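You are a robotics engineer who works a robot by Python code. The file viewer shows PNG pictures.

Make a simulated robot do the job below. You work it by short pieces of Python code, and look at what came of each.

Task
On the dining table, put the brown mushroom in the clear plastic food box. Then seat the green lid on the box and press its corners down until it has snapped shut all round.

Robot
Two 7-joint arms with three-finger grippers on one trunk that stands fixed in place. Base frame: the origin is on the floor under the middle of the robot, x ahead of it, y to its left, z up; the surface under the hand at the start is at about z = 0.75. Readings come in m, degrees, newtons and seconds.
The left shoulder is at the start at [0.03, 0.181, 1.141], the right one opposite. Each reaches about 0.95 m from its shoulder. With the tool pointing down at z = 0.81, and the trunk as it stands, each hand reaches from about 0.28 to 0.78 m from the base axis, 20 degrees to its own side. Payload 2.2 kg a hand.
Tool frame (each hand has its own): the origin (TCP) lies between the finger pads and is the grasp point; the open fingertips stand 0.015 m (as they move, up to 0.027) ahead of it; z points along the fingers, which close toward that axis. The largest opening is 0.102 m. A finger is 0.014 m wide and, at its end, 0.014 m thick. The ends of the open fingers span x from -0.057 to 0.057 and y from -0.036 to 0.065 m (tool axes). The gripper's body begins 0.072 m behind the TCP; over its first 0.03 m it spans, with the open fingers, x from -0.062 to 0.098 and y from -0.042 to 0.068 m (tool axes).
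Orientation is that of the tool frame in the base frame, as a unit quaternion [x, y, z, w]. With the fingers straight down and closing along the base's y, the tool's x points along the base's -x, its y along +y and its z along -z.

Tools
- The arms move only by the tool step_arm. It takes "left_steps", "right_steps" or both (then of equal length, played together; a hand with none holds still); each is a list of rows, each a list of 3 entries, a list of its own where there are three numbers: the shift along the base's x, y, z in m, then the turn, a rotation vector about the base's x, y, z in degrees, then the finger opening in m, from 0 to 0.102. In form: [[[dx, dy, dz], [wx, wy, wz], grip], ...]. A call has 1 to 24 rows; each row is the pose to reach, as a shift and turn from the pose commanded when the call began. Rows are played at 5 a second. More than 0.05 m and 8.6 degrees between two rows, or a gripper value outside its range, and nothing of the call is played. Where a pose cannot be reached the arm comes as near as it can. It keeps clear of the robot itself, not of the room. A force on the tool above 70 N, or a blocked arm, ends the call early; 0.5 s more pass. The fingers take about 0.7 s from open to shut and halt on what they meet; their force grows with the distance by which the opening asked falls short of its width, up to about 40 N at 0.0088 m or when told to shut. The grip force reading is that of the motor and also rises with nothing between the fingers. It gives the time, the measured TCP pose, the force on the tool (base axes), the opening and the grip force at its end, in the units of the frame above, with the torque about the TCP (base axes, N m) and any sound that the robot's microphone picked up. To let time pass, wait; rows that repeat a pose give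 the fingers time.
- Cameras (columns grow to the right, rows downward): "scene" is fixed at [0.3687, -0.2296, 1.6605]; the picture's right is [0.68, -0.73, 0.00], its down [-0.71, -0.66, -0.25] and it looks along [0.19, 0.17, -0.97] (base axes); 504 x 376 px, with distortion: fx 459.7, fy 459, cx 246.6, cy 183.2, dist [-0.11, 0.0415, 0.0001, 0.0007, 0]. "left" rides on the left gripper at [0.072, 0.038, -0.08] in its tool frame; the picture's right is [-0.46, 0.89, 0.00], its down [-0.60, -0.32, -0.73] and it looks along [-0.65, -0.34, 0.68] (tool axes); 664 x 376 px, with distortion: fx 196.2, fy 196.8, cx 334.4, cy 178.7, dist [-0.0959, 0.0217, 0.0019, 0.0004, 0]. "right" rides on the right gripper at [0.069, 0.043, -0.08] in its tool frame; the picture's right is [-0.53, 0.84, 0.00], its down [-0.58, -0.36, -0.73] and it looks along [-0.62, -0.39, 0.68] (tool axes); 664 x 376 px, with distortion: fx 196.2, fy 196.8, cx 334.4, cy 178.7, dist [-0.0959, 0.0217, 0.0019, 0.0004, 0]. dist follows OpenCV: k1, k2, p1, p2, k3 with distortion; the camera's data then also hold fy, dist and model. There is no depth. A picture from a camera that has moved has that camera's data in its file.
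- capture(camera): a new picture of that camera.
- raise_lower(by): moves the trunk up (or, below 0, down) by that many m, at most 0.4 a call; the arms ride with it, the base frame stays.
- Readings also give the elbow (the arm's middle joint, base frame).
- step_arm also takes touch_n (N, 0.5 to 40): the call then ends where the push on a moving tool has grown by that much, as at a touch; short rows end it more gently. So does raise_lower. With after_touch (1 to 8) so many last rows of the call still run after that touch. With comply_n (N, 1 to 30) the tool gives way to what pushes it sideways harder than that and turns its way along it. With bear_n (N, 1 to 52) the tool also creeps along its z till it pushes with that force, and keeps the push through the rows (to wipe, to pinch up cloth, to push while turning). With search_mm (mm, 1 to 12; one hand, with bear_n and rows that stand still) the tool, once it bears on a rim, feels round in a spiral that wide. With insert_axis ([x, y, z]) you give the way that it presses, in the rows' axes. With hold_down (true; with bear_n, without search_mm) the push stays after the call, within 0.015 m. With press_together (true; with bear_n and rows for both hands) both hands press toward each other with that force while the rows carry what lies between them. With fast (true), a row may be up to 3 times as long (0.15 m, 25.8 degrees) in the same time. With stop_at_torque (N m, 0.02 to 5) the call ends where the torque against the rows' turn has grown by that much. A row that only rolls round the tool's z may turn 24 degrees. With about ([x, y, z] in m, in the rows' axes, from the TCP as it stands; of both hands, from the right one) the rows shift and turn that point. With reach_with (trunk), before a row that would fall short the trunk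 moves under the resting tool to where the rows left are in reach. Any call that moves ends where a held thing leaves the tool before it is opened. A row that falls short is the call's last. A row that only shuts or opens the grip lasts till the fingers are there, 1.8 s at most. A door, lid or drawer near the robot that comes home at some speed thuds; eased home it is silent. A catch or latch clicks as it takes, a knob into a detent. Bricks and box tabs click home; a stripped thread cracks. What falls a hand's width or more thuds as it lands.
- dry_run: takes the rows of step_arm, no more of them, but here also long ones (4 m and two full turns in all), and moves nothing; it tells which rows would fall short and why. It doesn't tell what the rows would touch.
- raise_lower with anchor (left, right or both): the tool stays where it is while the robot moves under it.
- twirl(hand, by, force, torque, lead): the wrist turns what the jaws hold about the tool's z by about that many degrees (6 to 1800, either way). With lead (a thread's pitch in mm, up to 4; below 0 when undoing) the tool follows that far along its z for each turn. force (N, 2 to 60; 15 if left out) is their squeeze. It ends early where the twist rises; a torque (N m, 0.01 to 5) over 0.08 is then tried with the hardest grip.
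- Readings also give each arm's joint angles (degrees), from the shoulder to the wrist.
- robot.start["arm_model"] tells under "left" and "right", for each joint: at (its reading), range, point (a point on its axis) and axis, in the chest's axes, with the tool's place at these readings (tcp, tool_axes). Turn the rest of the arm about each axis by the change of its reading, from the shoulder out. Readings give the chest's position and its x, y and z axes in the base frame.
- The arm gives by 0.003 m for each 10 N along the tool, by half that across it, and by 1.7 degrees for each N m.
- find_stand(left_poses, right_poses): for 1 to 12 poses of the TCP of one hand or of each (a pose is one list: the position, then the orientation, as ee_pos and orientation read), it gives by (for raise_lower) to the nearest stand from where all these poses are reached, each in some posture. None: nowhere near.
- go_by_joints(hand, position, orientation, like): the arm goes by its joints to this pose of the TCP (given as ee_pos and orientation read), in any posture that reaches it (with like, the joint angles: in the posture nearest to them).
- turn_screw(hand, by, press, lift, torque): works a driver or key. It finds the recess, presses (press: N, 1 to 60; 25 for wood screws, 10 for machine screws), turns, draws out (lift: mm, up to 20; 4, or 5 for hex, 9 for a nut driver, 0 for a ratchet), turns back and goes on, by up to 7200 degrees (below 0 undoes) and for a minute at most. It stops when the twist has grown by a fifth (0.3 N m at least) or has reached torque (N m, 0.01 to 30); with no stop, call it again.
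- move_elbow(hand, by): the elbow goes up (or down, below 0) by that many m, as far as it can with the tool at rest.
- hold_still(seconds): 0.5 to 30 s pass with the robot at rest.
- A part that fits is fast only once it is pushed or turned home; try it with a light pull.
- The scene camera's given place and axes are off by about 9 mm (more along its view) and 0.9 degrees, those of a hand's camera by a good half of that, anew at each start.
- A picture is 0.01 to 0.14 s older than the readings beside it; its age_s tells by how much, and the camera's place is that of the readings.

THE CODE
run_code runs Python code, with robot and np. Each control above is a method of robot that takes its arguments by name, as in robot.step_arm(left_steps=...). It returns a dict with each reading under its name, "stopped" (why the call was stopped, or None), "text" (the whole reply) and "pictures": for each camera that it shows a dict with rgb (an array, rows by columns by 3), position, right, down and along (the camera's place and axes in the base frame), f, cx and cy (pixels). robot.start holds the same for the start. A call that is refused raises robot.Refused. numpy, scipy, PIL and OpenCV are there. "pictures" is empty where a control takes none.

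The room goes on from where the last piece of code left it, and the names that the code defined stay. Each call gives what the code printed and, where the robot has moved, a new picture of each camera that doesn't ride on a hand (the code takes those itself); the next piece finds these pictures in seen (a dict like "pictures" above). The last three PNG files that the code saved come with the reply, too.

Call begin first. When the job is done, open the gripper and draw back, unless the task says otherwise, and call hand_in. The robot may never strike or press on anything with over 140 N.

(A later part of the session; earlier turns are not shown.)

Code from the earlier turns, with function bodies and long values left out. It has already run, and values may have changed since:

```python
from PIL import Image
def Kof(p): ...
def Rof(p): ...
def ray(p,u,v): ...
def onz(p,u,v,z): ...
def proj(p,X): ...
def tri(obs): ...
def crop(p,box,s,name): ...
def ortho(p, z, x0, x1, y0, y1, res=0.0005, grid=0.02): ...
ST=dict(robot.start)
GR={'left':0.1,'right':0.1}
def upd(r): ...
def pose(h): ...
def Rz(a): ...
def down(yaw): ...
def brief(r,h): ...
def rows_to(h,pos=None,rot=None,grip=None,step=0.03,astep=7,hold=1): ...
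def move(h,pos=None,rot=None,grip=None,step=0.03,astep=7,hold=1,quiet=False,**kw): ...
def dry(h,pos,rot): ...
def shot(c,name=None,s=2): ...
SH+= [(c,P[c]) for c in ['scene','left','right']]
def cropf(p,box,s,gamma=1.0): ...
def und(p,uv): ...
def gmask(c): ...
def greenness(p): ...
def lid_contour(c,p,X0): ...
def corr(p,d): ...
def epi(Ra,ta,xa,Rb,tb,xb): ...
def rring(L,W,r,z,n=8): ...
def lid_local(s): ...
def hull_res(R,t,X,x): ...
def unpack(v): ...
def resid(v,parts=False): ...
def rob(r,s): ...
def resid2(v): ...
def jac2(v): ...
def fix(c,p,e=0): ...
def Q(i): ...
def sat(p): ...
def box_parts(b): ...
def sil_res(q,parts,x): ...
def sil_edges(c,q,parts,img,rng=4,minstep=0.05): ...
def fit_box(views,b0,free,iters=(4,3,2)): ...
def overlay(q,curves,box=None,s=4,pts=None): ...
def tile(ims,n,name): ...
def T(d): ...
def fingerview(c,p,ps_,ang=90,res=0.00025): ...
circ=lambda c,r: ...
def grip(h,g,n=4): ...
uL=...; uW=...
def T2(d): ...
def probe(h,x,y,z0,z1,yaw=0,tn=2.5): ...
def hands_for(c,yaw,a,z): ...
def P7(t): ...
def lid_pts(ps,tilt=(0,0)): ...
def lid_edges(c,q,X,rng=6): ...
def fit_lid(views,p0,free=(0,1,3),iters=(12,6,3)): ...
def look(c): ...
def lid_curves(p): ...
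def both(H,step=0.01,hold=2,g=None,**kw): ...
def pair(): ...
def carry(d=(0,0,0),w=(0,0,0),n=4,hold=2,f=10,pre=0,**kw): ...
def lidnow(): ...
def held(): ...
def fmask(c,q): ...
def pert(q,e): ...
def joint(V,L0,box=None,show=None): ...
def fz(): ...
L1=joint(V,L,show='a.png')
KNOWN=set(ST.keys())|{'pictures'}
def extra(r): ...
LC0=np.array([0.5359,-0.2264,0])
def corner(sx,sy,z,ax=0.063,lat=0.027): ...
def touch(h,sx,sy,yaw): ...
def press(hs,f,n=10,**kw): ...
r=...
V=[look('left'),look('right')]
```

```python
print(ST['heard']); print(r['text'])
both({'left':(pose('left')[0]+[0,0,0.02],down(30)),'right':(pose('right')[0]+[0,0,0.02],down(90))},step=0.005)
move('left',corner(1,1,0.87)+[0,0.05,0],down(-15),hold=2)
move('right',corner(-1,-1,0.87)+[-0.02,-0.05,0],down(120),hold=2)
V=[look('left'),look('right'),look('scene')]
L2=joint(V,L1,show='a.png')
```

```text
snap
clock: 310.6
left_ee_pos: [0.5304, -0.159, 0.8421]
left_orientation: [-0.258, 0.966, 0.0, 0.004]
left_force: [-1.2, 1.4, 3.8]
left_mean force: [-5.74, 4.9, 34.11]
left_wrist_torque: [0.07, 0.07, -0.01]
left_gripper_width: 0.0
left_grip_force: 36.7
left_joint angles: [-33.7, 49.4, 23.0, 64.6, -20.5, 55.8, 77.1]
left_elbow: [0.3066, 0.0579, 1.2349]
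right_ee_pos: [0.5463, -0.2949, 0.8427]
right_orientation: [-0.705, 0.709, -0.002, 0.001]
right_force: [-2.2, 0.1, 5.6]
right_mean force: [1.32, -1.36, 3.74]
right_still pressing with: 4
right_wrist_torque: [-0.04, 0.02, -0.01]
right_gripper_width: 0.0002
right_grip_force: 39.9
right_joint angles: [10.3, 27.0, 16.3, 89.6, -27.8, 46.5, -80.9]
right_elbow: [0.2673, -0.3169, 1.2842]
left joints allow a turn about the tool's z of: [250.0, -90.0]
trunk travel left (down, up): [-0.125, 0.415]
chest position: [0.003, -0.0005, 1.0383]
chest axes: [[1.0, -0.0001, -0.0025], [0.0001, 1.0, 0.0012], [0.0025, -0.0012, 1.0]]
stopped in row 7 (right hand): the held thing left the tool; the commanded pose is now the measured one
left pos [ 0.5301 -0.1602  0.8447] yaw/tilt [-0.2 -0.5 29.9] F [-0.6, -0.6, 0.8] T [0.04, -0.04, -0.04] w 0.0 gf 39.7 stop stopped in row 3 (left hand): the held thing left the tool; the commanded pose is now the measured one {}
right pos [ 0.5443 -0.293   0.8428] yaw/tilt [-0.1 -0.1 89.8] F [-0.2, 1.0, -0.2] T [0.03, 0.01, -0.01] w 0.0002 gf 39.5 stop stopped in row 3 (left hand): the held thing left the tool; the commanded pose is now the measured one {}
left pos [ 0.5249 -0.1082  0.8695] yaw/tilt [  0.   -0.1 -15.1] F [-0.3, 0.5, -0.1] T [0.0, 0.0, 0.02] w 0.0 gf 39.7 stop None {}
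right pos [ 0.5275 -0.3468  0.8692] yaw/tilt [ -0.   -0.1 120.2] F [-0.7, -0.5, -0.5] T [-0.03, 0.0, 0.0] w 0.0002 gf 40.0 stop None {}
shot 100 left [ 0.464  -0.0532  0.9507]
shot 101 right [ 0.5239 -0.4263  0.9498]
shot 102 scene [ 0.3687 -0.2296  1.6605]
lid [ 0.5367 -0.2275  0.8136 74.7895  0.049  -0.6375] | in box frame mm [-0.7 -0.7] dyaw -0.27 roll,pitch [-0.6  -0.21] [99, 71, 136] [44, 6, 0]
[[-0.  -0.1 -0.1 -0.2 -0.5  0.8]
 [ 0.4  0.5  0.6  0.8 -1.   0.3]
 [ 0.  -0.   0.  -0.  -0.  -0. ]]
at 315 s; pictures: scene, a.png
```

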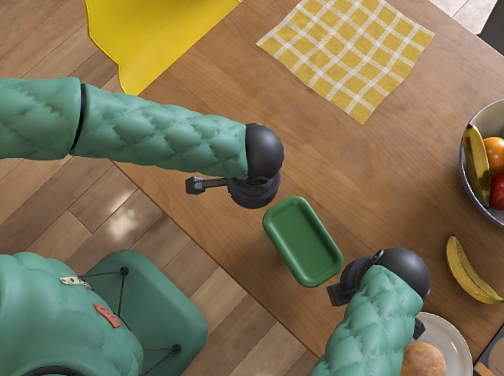

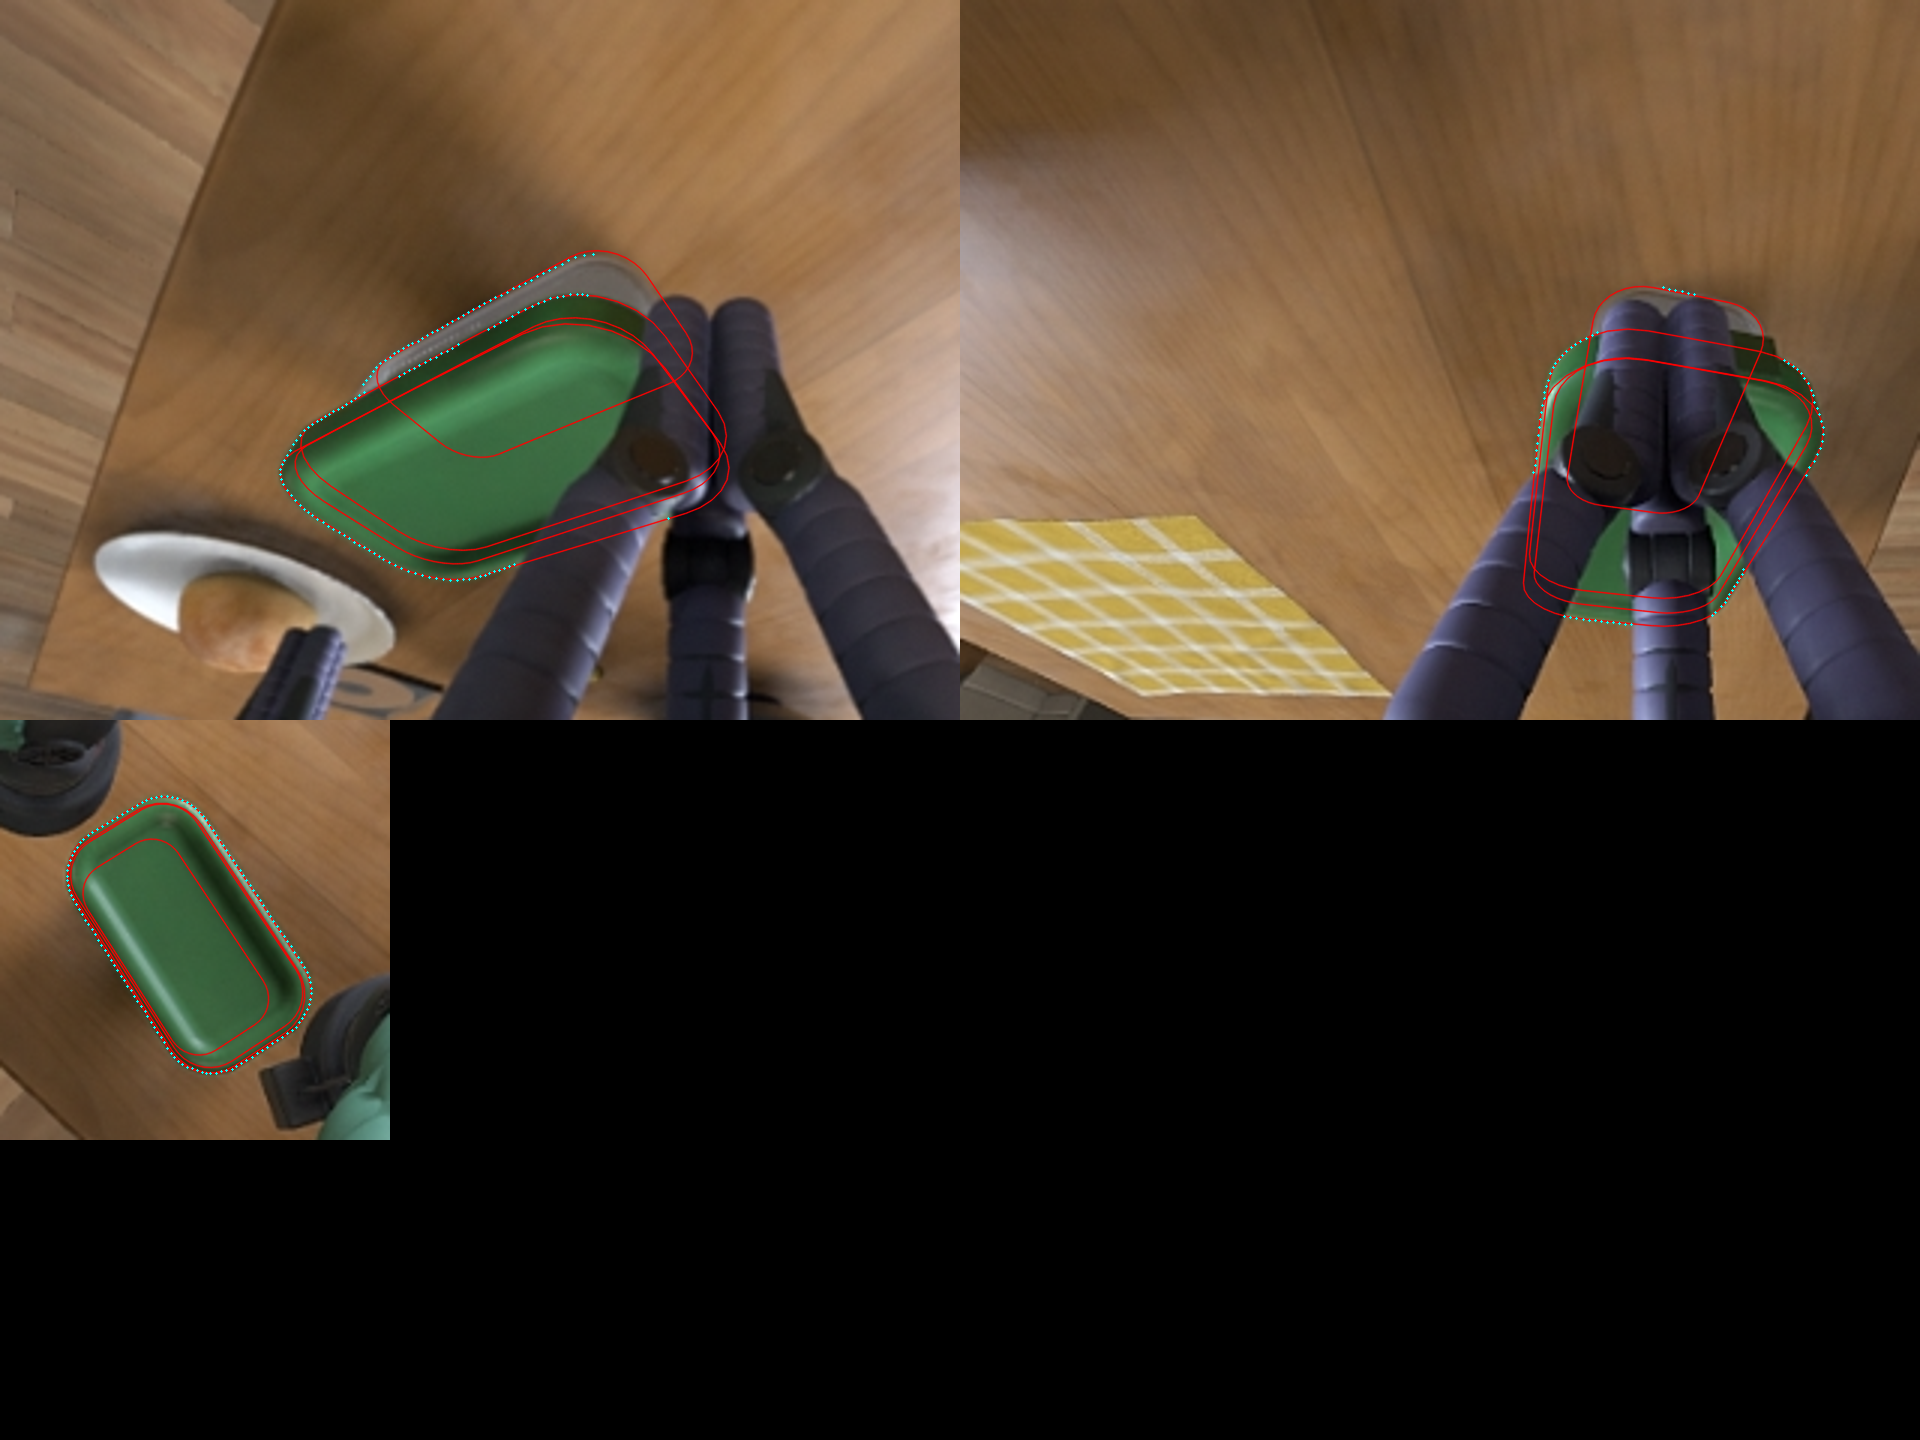

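```python
HEARD=[]
def upd(r):
    if 'heard' in r: HEARD.append((r.get('clock'),r['heard'])); print('*** HEARD',r.get('clock'),r['heard'])
    for k,v in r.items():
        if k!='pictures': ST[k]=v
    return r
def shot(c,name=None,s=2):
    r=robot.capture(camera=c); p=r['pictures'][c]; SH.append((c,p))
    if r['text'].strip()!='taken': print('capture text:',r['text'])
    if name:
        im=Image.fromarray(p['rgb']); im.resize((im.width*s,im.height*s),Image.LANCZOS).save(name)
    return p
LC0=np.array([0.5367,-0.2272,0])
def corner(sx,sy,z,ax=0.062,lat=0.026): return LC0+Rz(74.9).apply([sx*ax,sy*lat,0])+[0,0,z]
move('right',corner(-1,1,0.865)+[0,-0.01,0],down(120),grip=0.006)
move('left',corner(1,-1,0.865)+[0,0.01,0],down(-60),grip=0.006)
touch('right',-1,1,120); touch('left',1,-1,-60)
for f in (6,12,18,24,30):
    r=press(['left','right'],f,n=8)
    if r['stopped']: break
V=[look('left'),look('right')]
tile([q['rgb'] for c,q in V],1,'a.png')
```

```text
right pos [ 0.4935 -0.2883  0.8668] yaw/tilt [ -0.1  -0.  119.7] F [-0.6, 0.3, -0.1] T [-0.03, 0.02, -0.02] w 0.0042 gf 0.1 stop None {}
left pos [ 0.579  -0.1637  0.8651] yaw/tilt [ -0.1   0.1 -59.8] F [-0.8, 0.7, 0.4] T [0.0, -0.01, 0.01] w 0.0041 gf 0.1 stop None {}
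right pos [ 0.4964 -0.2807  0.8432] yaw/tilt [ -0.   -0.  120.3] F [-0.8, 0.5, 0.5] T [-0.02, 0.02, -0.02] w 0.0042 gf 0.1 stop stopped in row 11 (right hand): the force on the tool changed by as much as was asked; the commanded pose now lies on the row's line, as far along as the tool got {}
  >> stopped in row 11 (right hand): the force on the tool changed by as much as was asked; the commanded pose now lies on the row's line, as far along as the tool got
left pos [ 0.5774 -0.1732  0.8437] yaw/tilt [  0.    0.1 -60.2] F [0.3, -0.3, 0.7] T [0.01, -0.02, 0.02] w 0.0041 gf 0.1 stop stopped in row 11 (left hand): the force on the tool changed by as much as was asked; the commanded pose now lies on the row's line, as far along as the tool got {}
  >> stopped in row 11 (left hand): the force on the tool changed by as much as was asked; the commanded pose now lies on the row's line, as far along as the tool got
press ['left', 'right'] 6
left pos [ 0.5774 -0.1731  0.8435] yaw/tilt [  0.   -0.1 -60.3] F [-0.9, -1.0, 6.7] T [0.02, 0.01, 0.02] w 0.0041 gf 0.0 stop None {}
right pos [ 0.4964 -0.2804  0.843 ] yaw/tilt [ -0.   -0.  120.1] F [-1.1, 0.9, 6.0] T [0.02, 0.11, 0.02] w 0.0042 gf 0.1 stop None {}
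press ['left', 'right'] 12
left pos [ 0.5777 -0.1731  0.8433] yaw/tilt [  0.   -0.1 -60. ] F [-2.1, -0.1, 12.9] T [0.13, 0.1, 0.04] w 0.0041 gf 0.1 stop None {}
right pos [ 0.4965 -0.2803  0.8428] yaw/tilt [ -0.1   0.1 120.1] F [-0.4, -0.1, 11.7] T [-0.08, 0.19, -0.02] w 0.0036 gf 0.1 stop None {}
press ['left', 'right'] 18
left pos [ 0.5786 -0.1729  0.8414] yaw/tilt [  0.2  -0.2 -60.1] F [-2.6, 1.2, 17.7] T [0.19, 0.13, 0.02] w 0.0036 gf 0.2 stop None {}
right pos [ 0.4974 -0.2798  0.8417] yaw/tilt [ -0.1   0.1 120. ] F [-1.4, 1.1, 17.4] T [-0.02, 0.2, -0.04] w 0.0036 gf 0.1 stop None {}
press ['left', 'right'] 24
left pos [ 0.579 -0.173  0.841] yaw/tilt [  0.2  -0.7 -60. ] F [-4.8, -1.3, 23.1] T [0.11, -0.04, 0.06] w 0.0036 gf 0.1 stop None {}
right pos [ 0.4977 -0.28    0.8416] yaw/tilt [ -0.1   0.1 120. ] F [-2.4, 2.0, 23.3] T [-0.01, 0.29, -0.06] w 0.0032 gf 0.1 stop None {}
press ['left', 'right'] 30
left pos [ 0.5792 -0.1734  0.842 ] yaw/tilt [  0.2  -1.  -60. ] F [-4.7, 0.9, 31.3] T [0.21, -0.04, 0.09] w 0.0033 gf 0.1 stop None {}
right pos [ 0.4983 -0.281   0.8423] yaw/tilt [ -0.3   0.1 120. ] F [-2.4, 0.3, 30.0] T [-0.1, 0.35, -0.05] w 0.0032 gf 0.0 stop None {}
at 335 s; pictures: scene, a.png
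```

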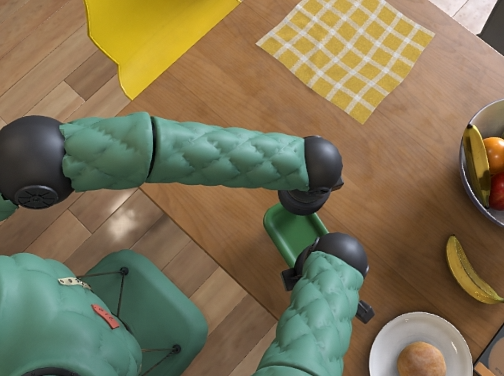

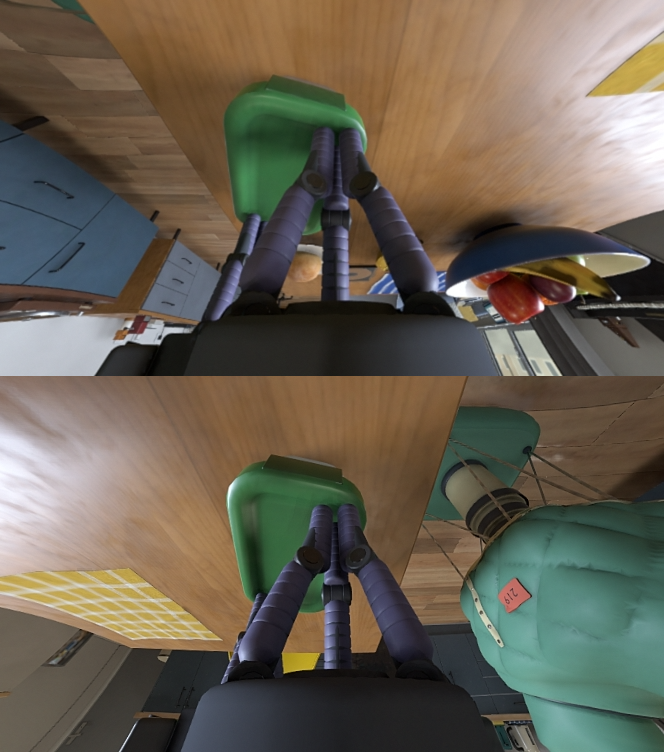

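```python
r=press(['left','right'],5,n=8)
both({'left':(pose('left')[0]+[0,0,0.025],down(-60)),'right':(pose('right')[0]+[0,0,0.025],down(120))},step=0.005)
H=hands_for(LC0,74.9,0.112,0.866)
move('left',*H['left'],grip=0.026,hold=2); move('right',*H['right'],grip=0.026,hold=2)
V=[look('left'),look('right'),look('scene')]
L3=joint(V,L2)
r=both(hands_for(L3,L3[3],0.111,0.8215),step=0.004,touch_n=3)
if not r['stopped']:
    r=both(hands_for(L3,L3[3],0.099,0.8215),step=0.001,touch_n=5); pair()
V=[look('left'),look('right')]
tile([np.array(cropf(q,(110,60,350,260),4,0.7)) for c,q in V[:2]],2,'a.png')
```

```text
press ['left', 'right'] 5
left pos [ 0.5791 -0.1733  0.842 ] yaw/tilt [  0.2  -0.4 -60. ] F [2.0, -1.7, 4.5] T [-0.05, -0.07, 0.04] w 0.0041 gf 0.5 stop None {}
right pos [ 0.4978 -0.2813  0.8428] yaw/tilt [ -0.3  -0.1 120.2] F [1.3, 0.6, 4.2] T [0.0, 0.01, 0.02] w 0.0037 gf 0.0 stop None {}
left pos [ 0.577  -0.1724  0.8626] yaw/tilt [ -0.5   0.2 -60.3] F [-0.4, -0.2, 0.4] T [-0.02, 0.02, 0.01] w 0.0041 gf 0.1 stop None {}
right pos [ 0.4966 -0.2807  0.8643] yaw/tilt [ -0.1  -0.1 120.2] F [-0.2, 0.2, 0.3] T [-0.01, -0.02, 0.02] w 0.004 gf 0.0 stop None {}
left pos [ 0.5666 -0.1202  0.8673] yaw/tilt [  0.    0.2 -15.1] F [-0.2, -0.1, 0.1] T [-0.02, -0.04, -0.02] w 0.024 gf 0.1 stop None {}
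right pos [ 0.5081 -0.3345  0.8666] yaw/tilt [  0.7  -0.  164.5] F [-0.3, -0.6, 0.3] T [-0.01, 0.05, 0.0] w 0.024 gf 0.1 stop None {}
lid [ 0.5378 -0.2269  0.813  75.1611  0.0934 -0.34  ] | in box frame mm [ 0.1 -1.5] dyaw 0.1 roll,pitch [-0.3  -0.18] [153, 137, 124] [22, 18, 0]
[[ 0.5 -1.  -0.5 -1.9 -0.4 -0.2]
 [ 0.   0.8  0.6  1.5  0.2  0.7]
 [ 0.  -0.   0.  -0.  -0.   0. ]]
left pos [ 0.5674 -0.1185  0.82  ] yaw/tilt [  0.3   0.  -14.7] F [-0.8, 0.6, -0.4] T [0.04, -0.02, -0.03] w 0.024 gf 0.0 stop None {}
right pos [ 0.5086 -0.3347  0.8205] yaw/tilt [  0.2   0.3 165.5] F [-0.7, 0.0, 0.1] T [0.02, 0.01, 0.05] w 0.024 gf 0.0 stop None {}
left pos [ 0.5627 -0.1286  0.8226] yaw/tilt [ -0.1   0.  -14.7] F [0.2, 1.5, -1.3] T [0.0, 0.03, -0.04] w 0.024 gf 0.1 stop stopped in row 14 (right hand): the force on the tool changed by as much as was asked; the commanded pose now lies on the row's line, as far along as the tool got {}
right pos [ 0.5117 -0.3261  0.8209] yaw/tilt [ -0.5   0.2 165.1] F [-0.8, -1.2, -0.5] T [0.0, 0.0, -0.03] w 0.0235 gf 0.0 stop stopped in row 14 (right hand): the force on the tool changed by as much as was asked; the commanded pose now lies on the row's line, as far along as the tool got {}
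mid [ 0.5372 -0.2274  0.8218] half 0.102 yaw 75.52 dz 0.0017 FL [ 1.5  0.2 -1.3] FR [-1.4  0.5 -0.5]
at 349 s; pictures: scene, a.png
```

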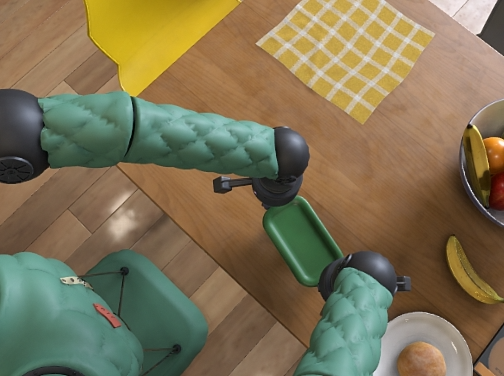

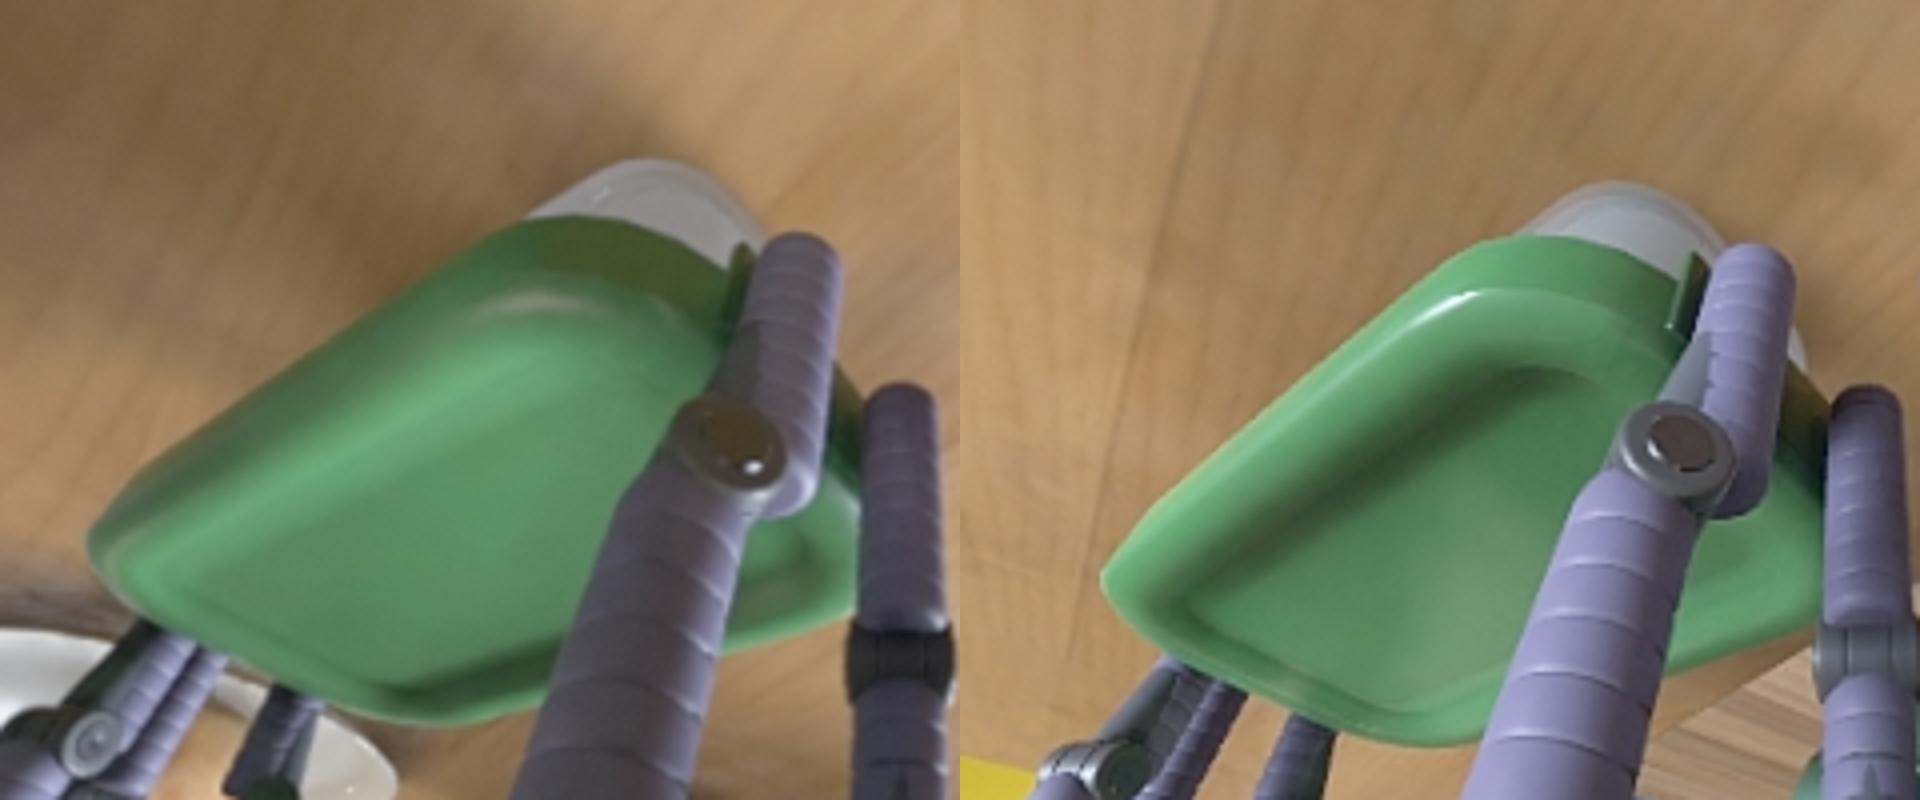

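```python
r=carry(n=8,hold=0,f=18)
Va=[look('left'),look('right')]
r=carry([0,0,0.008],n=6,f=18)
r=upd(robot.hold_still(seconds=2)); print(r['left_mean force'],r['right_mean force'])
Vb=[look('left'),look('right')]
tile([np.array(cropf(q,(190,80,330,170),6,0.7)) for c,q in Va+Vb],2,'a.png')
```

```text
left pos [ 0.5624 -0.1289  0.8227] yaw/tilt [  0.2  -0.2 -14.6] F [5.6, 18.2, 1.0] T [0.21, -0.04, -0.02] w 0.024 gf 0.1 stop None {}
right pos [ 0.5121 -0.3268  0.8213] yaw/tilt [ -0.5   1.  165.2] F [-5.6, -17.3, 2.2] T [-0.19, 0.03, 0.08] w 0.0235 gf 0.1 stop None {}
mid [ 0.5372 -0.2278  0.822 ] half 0.1021 yaw 75.74 dz 0.0014 FL [19.  -0.9  1. ] FR [-18.1   1.2   2.2]
left pos [ 0.5629 -0.1276  0.8289] yaw/tilt [  0.3   0.  -14.6] F [4.6, 18.2, -0.1] T [0.2, -0.07, -0.06] w 0.024 gf 0.1 stop None {}
right pos [ 0.5122 -0.3251  0.8296] yaw/tilt [ -0.3   1.  165.2] F [-5.1, -17.8, -1.1] T [-0.22, 0.04, 0.09] w 0.0235 gf 0.0 stop None {}
mid [ 0.5376 -0.2264  0.8292] half 0.102 yaw 75.6 dz -0.0007 FL [18.8  0.1 -0.1] FR [-18.5   0.5  -1.1]
[4.69, 17.49, -0.75] [-4.67, -17.69, -0.56]
at 355 s; pictures: scene, a.png
```

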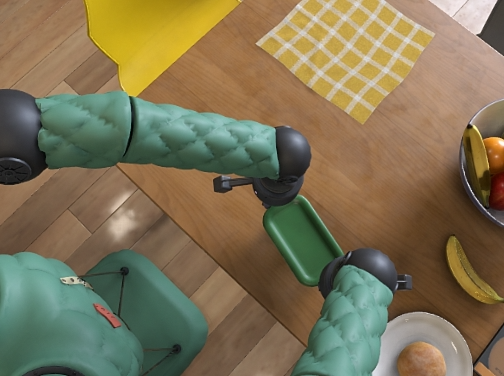

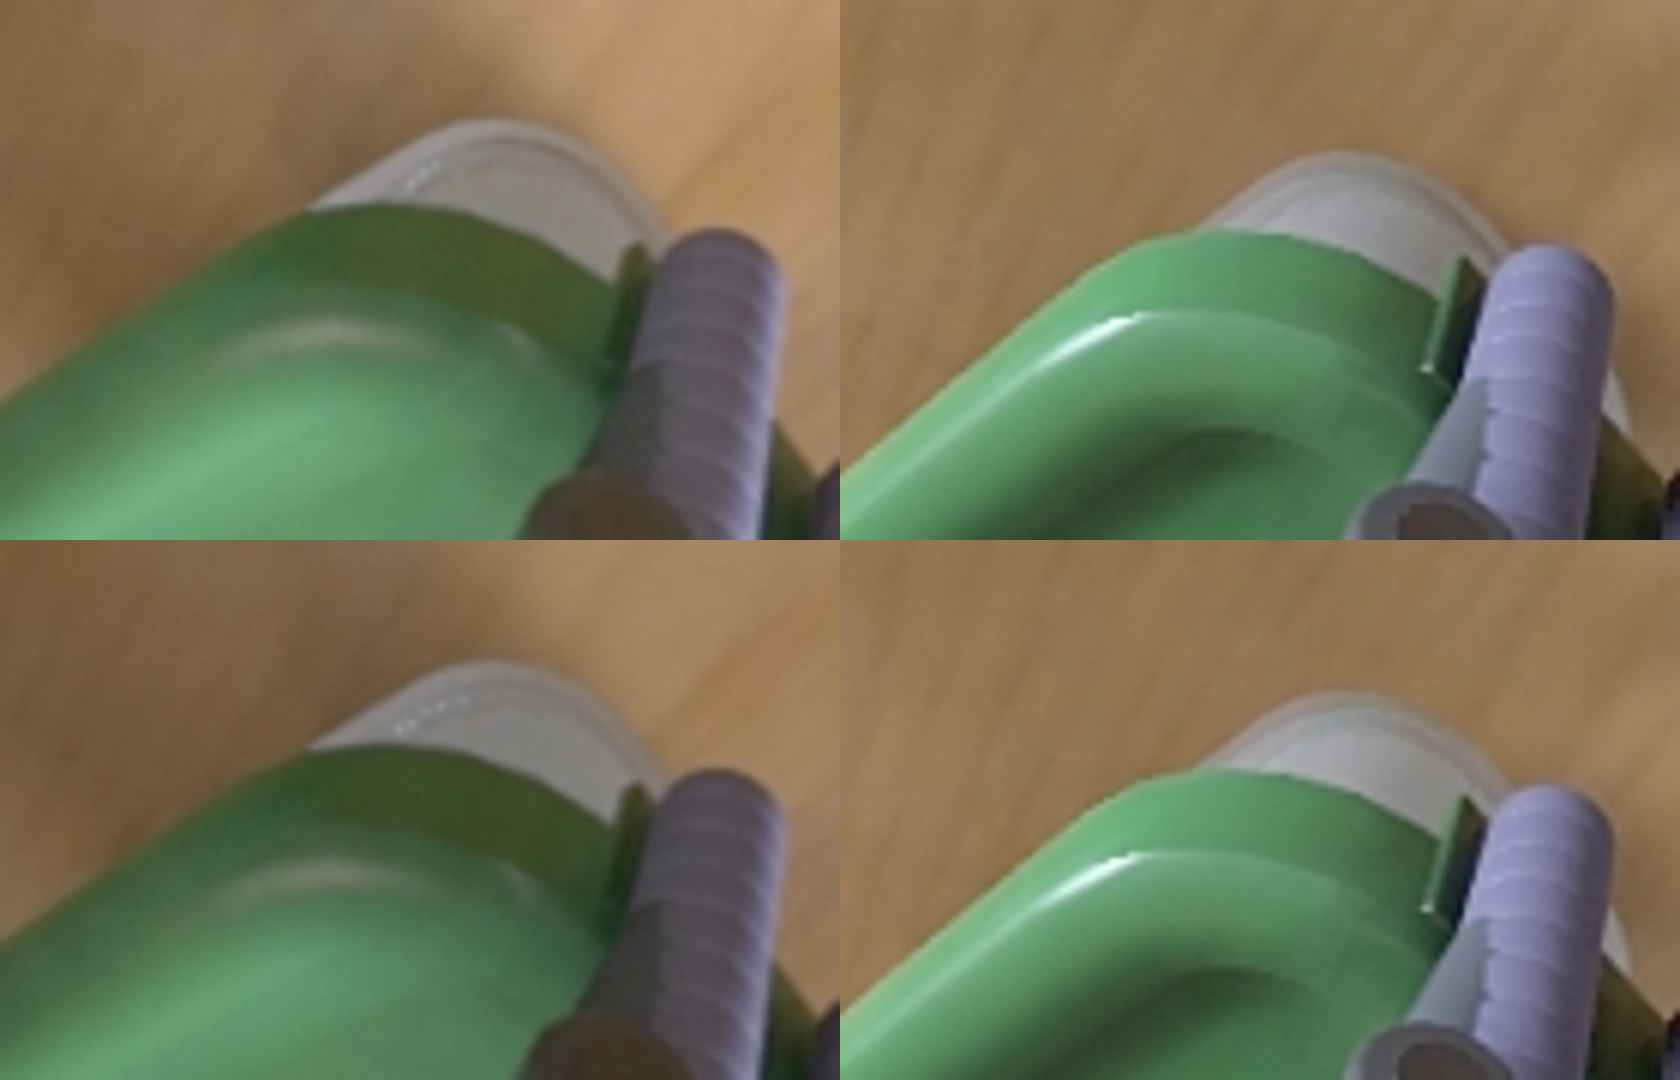

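```python
r=carry([0,0,-0.004],n=4,f=16)
for k in range(5):
    r=carry([0,0,-0.0012],n=2,f=16)
    if sum(fz())>0.8: break
m,u=pair(); n=10
r=upd(robot.step_arm(left_steps=[[list(u*0.013*i/n+[0,0,0.0008*min(i,3)/3]),[0,0,0],0.026] for i in range(1,n+1)],right_steps=[[list(-u*0.013*i/n+[0,0,0.0008*min(i,3)/3]),[0,0,0],0.026] for i in range(1,n+1)]))
pair()
both(hands_for(LC0,75,0.115,0.866),step=0.012)
V=[look('left'),look('right'),look('scene')]
L4,_=fit_lid(V,L3,free=range(6),iters=(6,3))
LC0=np.array([L4[0],L4[1],0]); LY=L4[3]
def corner(sx,sy,z,ax=0.062,lat=0.026): return LC0+Rz(LY).apply([sx*ax,sy*lat,0])+[0,0,z]
print(HEARD)
```

```text
left pos [ 0.5615 -0.128   0.8254] yaw/tilt [  0.2   0.  -14.6] F [4.7, 15.0, -0.3] T [0.21, -0.03, -0.04] w 0.024 gf 0.1 stop None {}
right pos [ 0.5117 -0.3257  0.8268] yaw/tilt [ -0.3   0.8 165.2] F [-4.5, -15.7, -0.3] T [-0.19, 0.04, 0.06] w 0.0235 gf 0.1 stop None {}
mid [ 0.5366 -0.2268  0.8261] half 0.1019 yaw 75.86 dz -0.0014 FL [15.7 -0.9 -0.3] FR [-16.3   0.5  -0.3]
left pos [ 0.5615 -0.1288  0.8238] yaw/tilt [  0.2   0.  -14.6] F [5.0, 15.9, -1.0] T [0.19, -0.03, -0.05] w 0.024 gf 0.0 stop None {}
right pos [ 0.5116 -0.3256  0.8249] yaw/tilt [ -0.3   0.8 165.2] F [-4.5, -17.3, -1.2] T [-0.23, 0.07, 0.08] w 0.0235 gf 0.0 stop None {}
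mid [ 0.5366 -0.2272  0.8244] half 0.1015 yaw 75.77 dz -0.0011 FL [16.6 -0.9 -1. ] FR [-17.9   0.1  -1.2]
left pos [ 0.5635 -0.13    0.8227] yaw/tilt [  0.2   0.  -14.6] F [4.7, 15.0, -0.4] T [0.18, -0.05, 0.02] w 0.024 gf 0.0 stop None {}
right pos [ 0.5117 -0.3281  0.8246] yaw/tilt [ -0.3   0.8 165.2] F [-3.9, -15.3, -0.5] T [-0.24, 0.03, 0.07] w 0.0235 gf 0.1 stop None {}
mid [ 0.5376 -0.229   0.8236] half 0.1024 yaw 75.35 dz -0.0019 FL [15.7 -0.8 -0.4] FR [-15.8  -0.1  -0.5]
left pos [ 0.5621 -0.1281  0.8223] yaw/tilt [  0.1   0.  -14.6] F [3.7, 15.8, 1.6] T [0.16, -0.03, -0.12] w 0.024 gf 0.1 stop None {}
right pos [ 0.5113 -0.3262  0.8225] yaw/tilt [ -0.3   0.8 165.2] F [-3.3, -15.4, -1.2] T [-0.18, 0.04, 0.03] w 0.0235 gf 0.1 stop None {}
mid [ 0.5367 -0.2272  0.8224] half 0.1023 yaw 75.62 dz -0.0002 FL [16.2  0.3  1.6] FR [-15.7  -0.6  -1.2]
left pos [ 0.5625 -0.1285  0.8224] yaw/tilt [  0.1  -0.1 -14.7] F [3.6, 15.8, 2.8] T [0.14, 0.02, -0.08] w 0.024 gf 0.1 stop None {}
right pos [ 0.511  -0.3265  0.822 ] yaw/tilt [ -0.5   0.8 165.2] F [-4.2, -17.1, 2.1] T [-0.16, 0.06, 0.04] w 0.0235 gf 0.0 stop None {}
mid [ 0.5368 -0.2275  0.8222] half 0.1023 yaw 75.42 dz 0.0004 FL [16.2  0.5  2.8] FR [-17.6  -0.2   2.1]
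mid [ 0.5368 -0.2275  0.8222] half 0.1023 yaw 75.42 dz 0.0004 FL [16.2  0.5  2.8] FR [-17.6  -0.2   2.1]
mid [ 0.5376 -0.2268  0.8218] half 0.1087 yaw 75.38 dz 0.001 FL [0.5 1.2 0.6] FR [-0.5  0.4  0. ]
left pos [ 0.5663 -0.1155  0.8653] yaw/tilt [ -0.2   0.  -15.2] F [0.3, -0.7, -0.2] T [0.0, -0.02, -0.01] w 0.0241 gf 0.0 stop None {}
right pos [ 0.5065 -0.34    0.866 ] yaw/tilt [ -0.5   0.2 165.1] F [-0.7, -0.9, 0.1] T [0.02, -0.01, 0.02] w 0.0237 gf 0.1 stop None {}
lid [ 0.5381 -0.2275  0.8133 75.5087 -0.356  -0.3433] [144, 139, 129] 0.27
[]
at 365 s; pictures: scene
```

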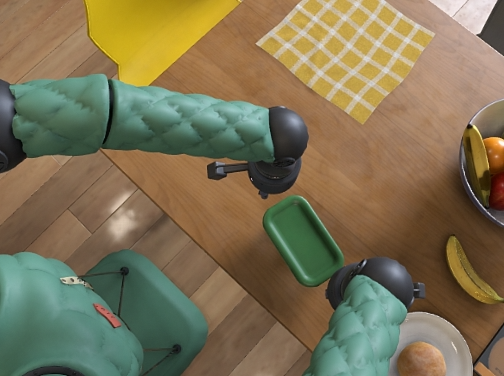

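```python
def single(a,b):
    press([b],4,n=5,hold_down=True)
    for f in (15,28,40):
        r=press([a],f,n=9)
        if r['stopped']: return r
    return press([a],4,n=9)
move('right',corner(-1,1,0.865)+[0,-0.01,0],down(120),grip=0.006)
move('left',corner(1,-1,0.865)+[0,0.01,0],down(-60),grip=0.006)
touch('right',-1,1,120); touch('left',1,-1,-60)
r=single('left','right')
if not r['stopped']: r=single('right','left')
print(HEARD)
```

```text
right pos [ 0.4976 -0.2917  0.8657] yaw/tilt [  0.1  -0.1 119.8] F [-0.2, 0.3, 0.8] T [0.01, -0.02, 0.05] w 0.0039 gf 0.1 stop None {}
left pos [ 0.5786 -0.1639  0.8663] yaw/tilt [  0.2   0.1 -60.3] F [-0.6, -1.2, -0.3] T [-0.01, 0.01, 0.04] w 0.0041 gf 0.1 stop None {}
right pos [ 0.4984 -0.2803  0.8428] yaw/tilt [  0.4  -0.3 120.3] F [-0.7, 0.3, 0.8] T [0.0, 0.05, 0.02] w 0.0039 gf 0.1 stop stopped in row 10 (right hand): the force on the tool changed by as much as was asked; the commanded pose now lies on the row's line, as far along as the tool got {}
  >> stopped in row 10 (right hand): the force on the tool changed by as much as was asked; the commanded pose now lies on the row's line, as far along as the tool got
left pos [ 0.5786 -0.1745  0.8433] yaw/tilt [  0.2   0.1 -60.2] F [-0.5, -0.6, 0.8] T [0.03, 0.03, 0.0] w 0.0041 gf 0.0 stop stopped in row 11 (left hand): the force on the tool changed by as much as was asked; the commanded pose now lies on the row's line, as far along as the tool got {}
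  >> stopped in row 11 (left hand): the force on the tool changed by as much as was asked; the commanded pose now lies on the row's line, as far along as the tool got
press ['right'] 4
right pos [ 0.4985 -0.2805  0.8425] yaw/tilt [  0.6  -0.  120.3] F [-1.4, 0.1, 4.5] T [-0.04, 0.05, 0.0] w 0.0039 gf 0.1 stop None {}
  >> right_still pressing with: 4
press ['left'] 15
left pos [ 0.581  -0.1743  0.8426] yaw/tilt [  0.1  -0.4 -60.3] F [-1.6, 2.6, 16.0] T [0.17, -0.04, -0.04] w 0.0032 gf 0.1 stop None {}
  >> right_still pressing with: 4
press ['left'] 28
left pos [ 0.5801 -0.1756  0.8414] yaw/tilt [  0.2  -0.7 -60.1] F [-5.1, 2.9, 29.3] T [0.18, -0.09, -0.07] w 0.0032 gf 0.2 stop None {}
  >> right_still pressing with: 4
press ['left'] 40
left pos [ 0.5827 -0.1765  0.8426] yaw/tilt [  0.4  -1.  -60.1] F [-5.6, 1.9, 39.8] T [0.25, -0.07, -0.17] w 0.0032 gf 0.0 stop None {}
  >> right_still pressing with: 4
press ['left'] 4
left pos [ 0.5802 -0.1757  0.843 ] yaw/tilt [ -0.2  -0.4 -60.1] F [1.6, -1.3, 4.5] T [-0.03, -0.12, 0.01] w 0.004 gf 0.1 stop None {}
  >> right_still pressing with: 4
press ['left'] 4
left pos [ 0.5802 -0.1757  0.843 ] yaw/tilt [  0.    0.  -60.1] F [1.5, 0.4, 4.2] T [0.06, -0.06, -0.01] w 0.004 gf 0.0 stop None {}
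  >> left_still pressing with: 4
  >> right_still pressing with: 4
press ['right'] 15
right pos [ 0.4982 -0.2817  0.8417] yaw/tilt [  0.4   0.1 120.3] F [-3.7, -0.5, 14.9] T [-0.03, 0.21, 0.03] w 0.0038 gf 0.1 stop None {}
  >> left_still pressing with: 4
press ['right'] 28
right pos [ 0.499  -0.2806  0.8417] yaw/tilt [  0.1   0.3 120.3] F [-4.8, 0.3, 27.5] T [-0.11, 0.35, 0.05] w 0.0039 gf 0.1 stop None {}
  >> left_still pressing with: 4
press ['right'] 40
right pos [ 0.4983 -0.2814  0.8418] yaw/tilt [  0.3   0.3 120.3] F [-6.7, 3.3, 42.1] T [-0.05, 0.54, 0.13] w 0.0032 gf 0.0 stop None {}
  >> left_still pressing with: 4
press ['right'] 4
right pos [ 0.4993 -0.2805  0.8428] yaw/tilt [ -0.   -0.1 120.3] F [1.2, -0.7, 4.9] T [-0.05, 0.02, 0.0] w 0.0037 gf 0.0 stop None {}
  >> left_still pressing with: 4
[]
at 394 s; pictures: scene
```

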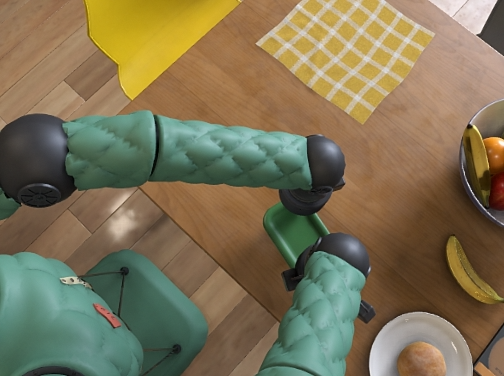

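```python
both({'left':(pose('left')[0]+[0,0,0.025],down(-60)),'right':(pose('right')[0]+[0,0,0.025],down(120))},step=0.005)
LC0=LC0+[0.001,-0.0005,0]
move('left',corner(1,1,0.866)+[0,0.025,0],down(30))
move('right',corner(-1,-1,0.866)+[0,-0.01,0],down(90))
touch('right',-1,-1,90); touch('left',1,1,30)
r=single('left','right')
if not r['stopped']: r=single('right','left')
print(HEARD)
both({'left':(pose('left')[0]+[0,0,0.03],down(30)),'right':(pose('right')[0]+[0,0,0.03],down(90))},step=0.005)
```

```text
left pos [ 0.5782 -0.1749  0.8652] yaw/tilt [ -0.1   0.1 -60.1] F [-0.1, -0.1, -0.1] T [0.0, 0.0, -0.03] w 0.004 gf 0.0 stop None {}
right pos [ 0.4988 -0.2804  0.8655] yaw/tilt [  0.4  -0.  120.4] F [-0.7, -0.4, -0.4] T [0.02, -0.01, 0.02] w 0.004 gf 0.0 stop None {}
left pos [ 0.5294 -0.1357  0.8653] yaw/tilt [ 0.   0.1 30.3] F [-0.2, -1.0, -0.1] T [-0.02, -0.05, -0.01] w 0.004 gf 0.1 stop None {}
right pos [ 0.5471 -0.3049  0.8651] yaw/tilt [-0.1  0.1 89.7] F [-0.3, -0.3, -0.6] T [-0.02, 0.01, 0.01] w 0.004 gf 0.0 stop None {}
right pos [ 0.5493 -0.2947  0.844 ] yaw/tilt [ 0.1 -0.  90.2] F [-0.6, 0.6, 0.8] T [0.02, 0.01, -0.01] w 0.004 gf 0.0 stop stopped in row 11 (right hand): the force on the tool changed by as much as was asked; the commanded pose now lies on the row's line, as far along as the tool got {}
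  >> stopped in row 11 (right hand): the force on the tool changed by as much as was asked; the commanded pose now lies on the row's line, as far along as the tool got
left pos [ 0.529  -0.162   0.8433] yaw/tilt [ 0.1  0.1 29.8] F [-0.3, 0.0, -0.5] T [0.01, -0.01, 0.0] w 0.004 gf 0.1 stop stopped in row 11 (left hand): the force on the tool changed by as much as was asked; the commanded pose now lies on the row's line, as far along as the tool got {}
  >> stopped in row 11 (left hand): the force on the tool changed by as much as was asked; the commanded pose now lies on the row's line, as far along as the tool got
press ['right'] 4
right pos [ 0.5494 -0.2935  0.8422] yaw/tilt [-0.3 -0.1 90.3] F [-1.3, 0.7, 5.0] T [-0.05, 0.0, 0.0] w 0.004 gf 0.1 stop None {}
  >> right_still pressing with: 4
press ['left'] 15
left pos [ 0.5308 -0.1621  0.8425] yaw/tilt [ 0.   0.  29.9] F [-3.4, 0.8, 13.5] T [0.14, 0.11, -0.03] w 0.004 gf 0.0 stop None {}
  >> right_still pressing with: 4
press ['left'] 28
left pos [ 0.5316 -0.1611  0.8416] yaw/tilt [ 0.  -0.1 29.9] F [-6.8, 3.0, 28.7] T [0.28, 0.29, -0.06] w 0.004 gf 0.0 stop None {}
  >> right_still pressing with: 4
press ['left'] 40
left pos [ 0.5316 -0.1614  0.8427] yaw/tilt [ 0.  -0.1 29.9] F [-8.1, 4.5, 37.0] T [0.46, 0.3, -0.1] w 0.0034 gf 0.0 stop None {}
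  >> right_still pressing with: 4
press ['left'] 4
left pos [ 0.5316 -0.1621  0.8427] yaw/tilt [-0.2 -0.2 29.9] F [1.5, 0.4, 4.6] T [0.05, -0.05, 0.01] w 0.0034 gf 0.0 stop None {}
  >> right_still pressing with: 4
press ['left'] 4
left pos [ 0.5295 -0.1623  0.8433] yaw/tilt [-0.2 -0.1 29.9] F [1.2, -1.1, 4.4] T [0.06, -0.03, 0.0] w 0.0034 gf 0.0 stop None {}
  >> left_still pressing with: 4
  >> right_still pressing with: 4
press ['right'] 15
right pos [ 0.5501 -0.2958  0.8411] yaw/tilt [-0.8 -0.1 90.1] F [-3.2, -1.2, 14.6] T [-0.15, 0.01, 0.04] w 0.0035 gf 0.0 stop None {}
  >> left_still pressing with: 4
press ['right'] 28
right pos [ 0.5515 -0.2945  0.8407] yaw/tilt [-1.  -0.3 90.2] F [-5.0, 1.2, 28.0] T [-0.19, 0.0, 0.07] w 0.0035 gf 0.0 stop None {}
  >> left_still pressing with: 4
press ['right'] 40
right pos [ 0.5525 -0.2961  0.8408] yaw/tilt [-1.5 -0.3 90.2] F [-5.4, 2.3, 40.3] T [-0.27, 0.0, 0.09] w 0.0035 gf 0.1 stop None {}
  >> left_still pressing with: 4
press ['right'] 4
right pos [ 0.5512 -0.2929  0.8434] yaw/tilt [-0.4 -0.3 90.2] F [1.6, 0.6, 4.6] T [-0.05, -0.05, 0.0] w 0.0035 gf 0.0 stop None {}
  >> left_still pressing with: 4
[]
left pos [ 0.5303 -0.1625  0.8707] yaw/tilt [ 0.2  0.1 30.3] F [0.8, 0.2, -0.1] T [-0.04, -0.02, -0.02] w 0.0042 gf 0.0 stop None {}
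right pos [ 0.5492 -0.2942  0.8705] yaw/tilt [ 0.5  0.5 90.3] F [0.2, -0.1, -0.4] T [0.02, -0.03, -0.02] w 0.0037 gf 0.0 stop None {}
at 429 s; pictures: scene
```

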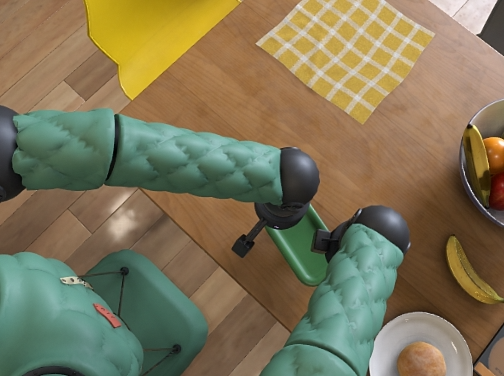

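```python
move('right',[0.52,-0.38,0.95],down(60),grip=0.1)
move('left',[0.46,-0.14,0.89],down(13),grip=0.1)
p=LC0+0.15*uW+0.045*uL
dry('left',[p[0],p[1],0.80],down(13))
move('left',[p[0],p[1],0.87],down(13))
move('left',[p[0],p[1],0.795],down(13),step=0.008,touch_n=4,hold=2)
V=[look('left'),look('right'),look('scene')]
L5,_=fit_lid(V,np.r_[LC0[:2],L4[2:]],free=range(6),iters=(6,3))
cropf(V[0][1],(150,160,380,310),6,0.7).rotate(180).save('a.png')
print(HEARD)
```

```text
right pos [ 0.5197 -0.3806  0.9484] yaw/tilt [-0.2 -0.2 59.6] F [-0.3, 0.6, 0.5] T [-0.01, -0.01, 0.01] w 0.0976 gf 0.1 stop None {}
left pos [ 0.4588 -0.1407  0.8885] yaw/tilt [ 0.  -0.5 12.9] F [0.2, -0.5, 0.0] T [-0.01, 0.0, 0.0] w 0.0973 gf 0.3 stop None {}
every row is in reach
left pos [ 0.4064 -0.1446  0.8703] yaw/tilt [-0.3  0.1 12.9] F [0.3, 0.4, -0.9] T [0.01, -0.02, 0.02] w 0.0973 gf 0.2 stop None {}
left pos [ 0.4054 -0.146   0.7959] yaw/tilt [ 0.3  0.6 12.7] F [0.9, 0.0, -0.2] T [-0.03, 0.0, 0.02] w 0.0973 gf 0.0 stop None {}
lid [ 0.5398 -0.2284  0.8139 75.6345  0.0197 -0.0042] [67, 82, 136] 0.11
[]
at 437 s; pictures: scene, a.png
```

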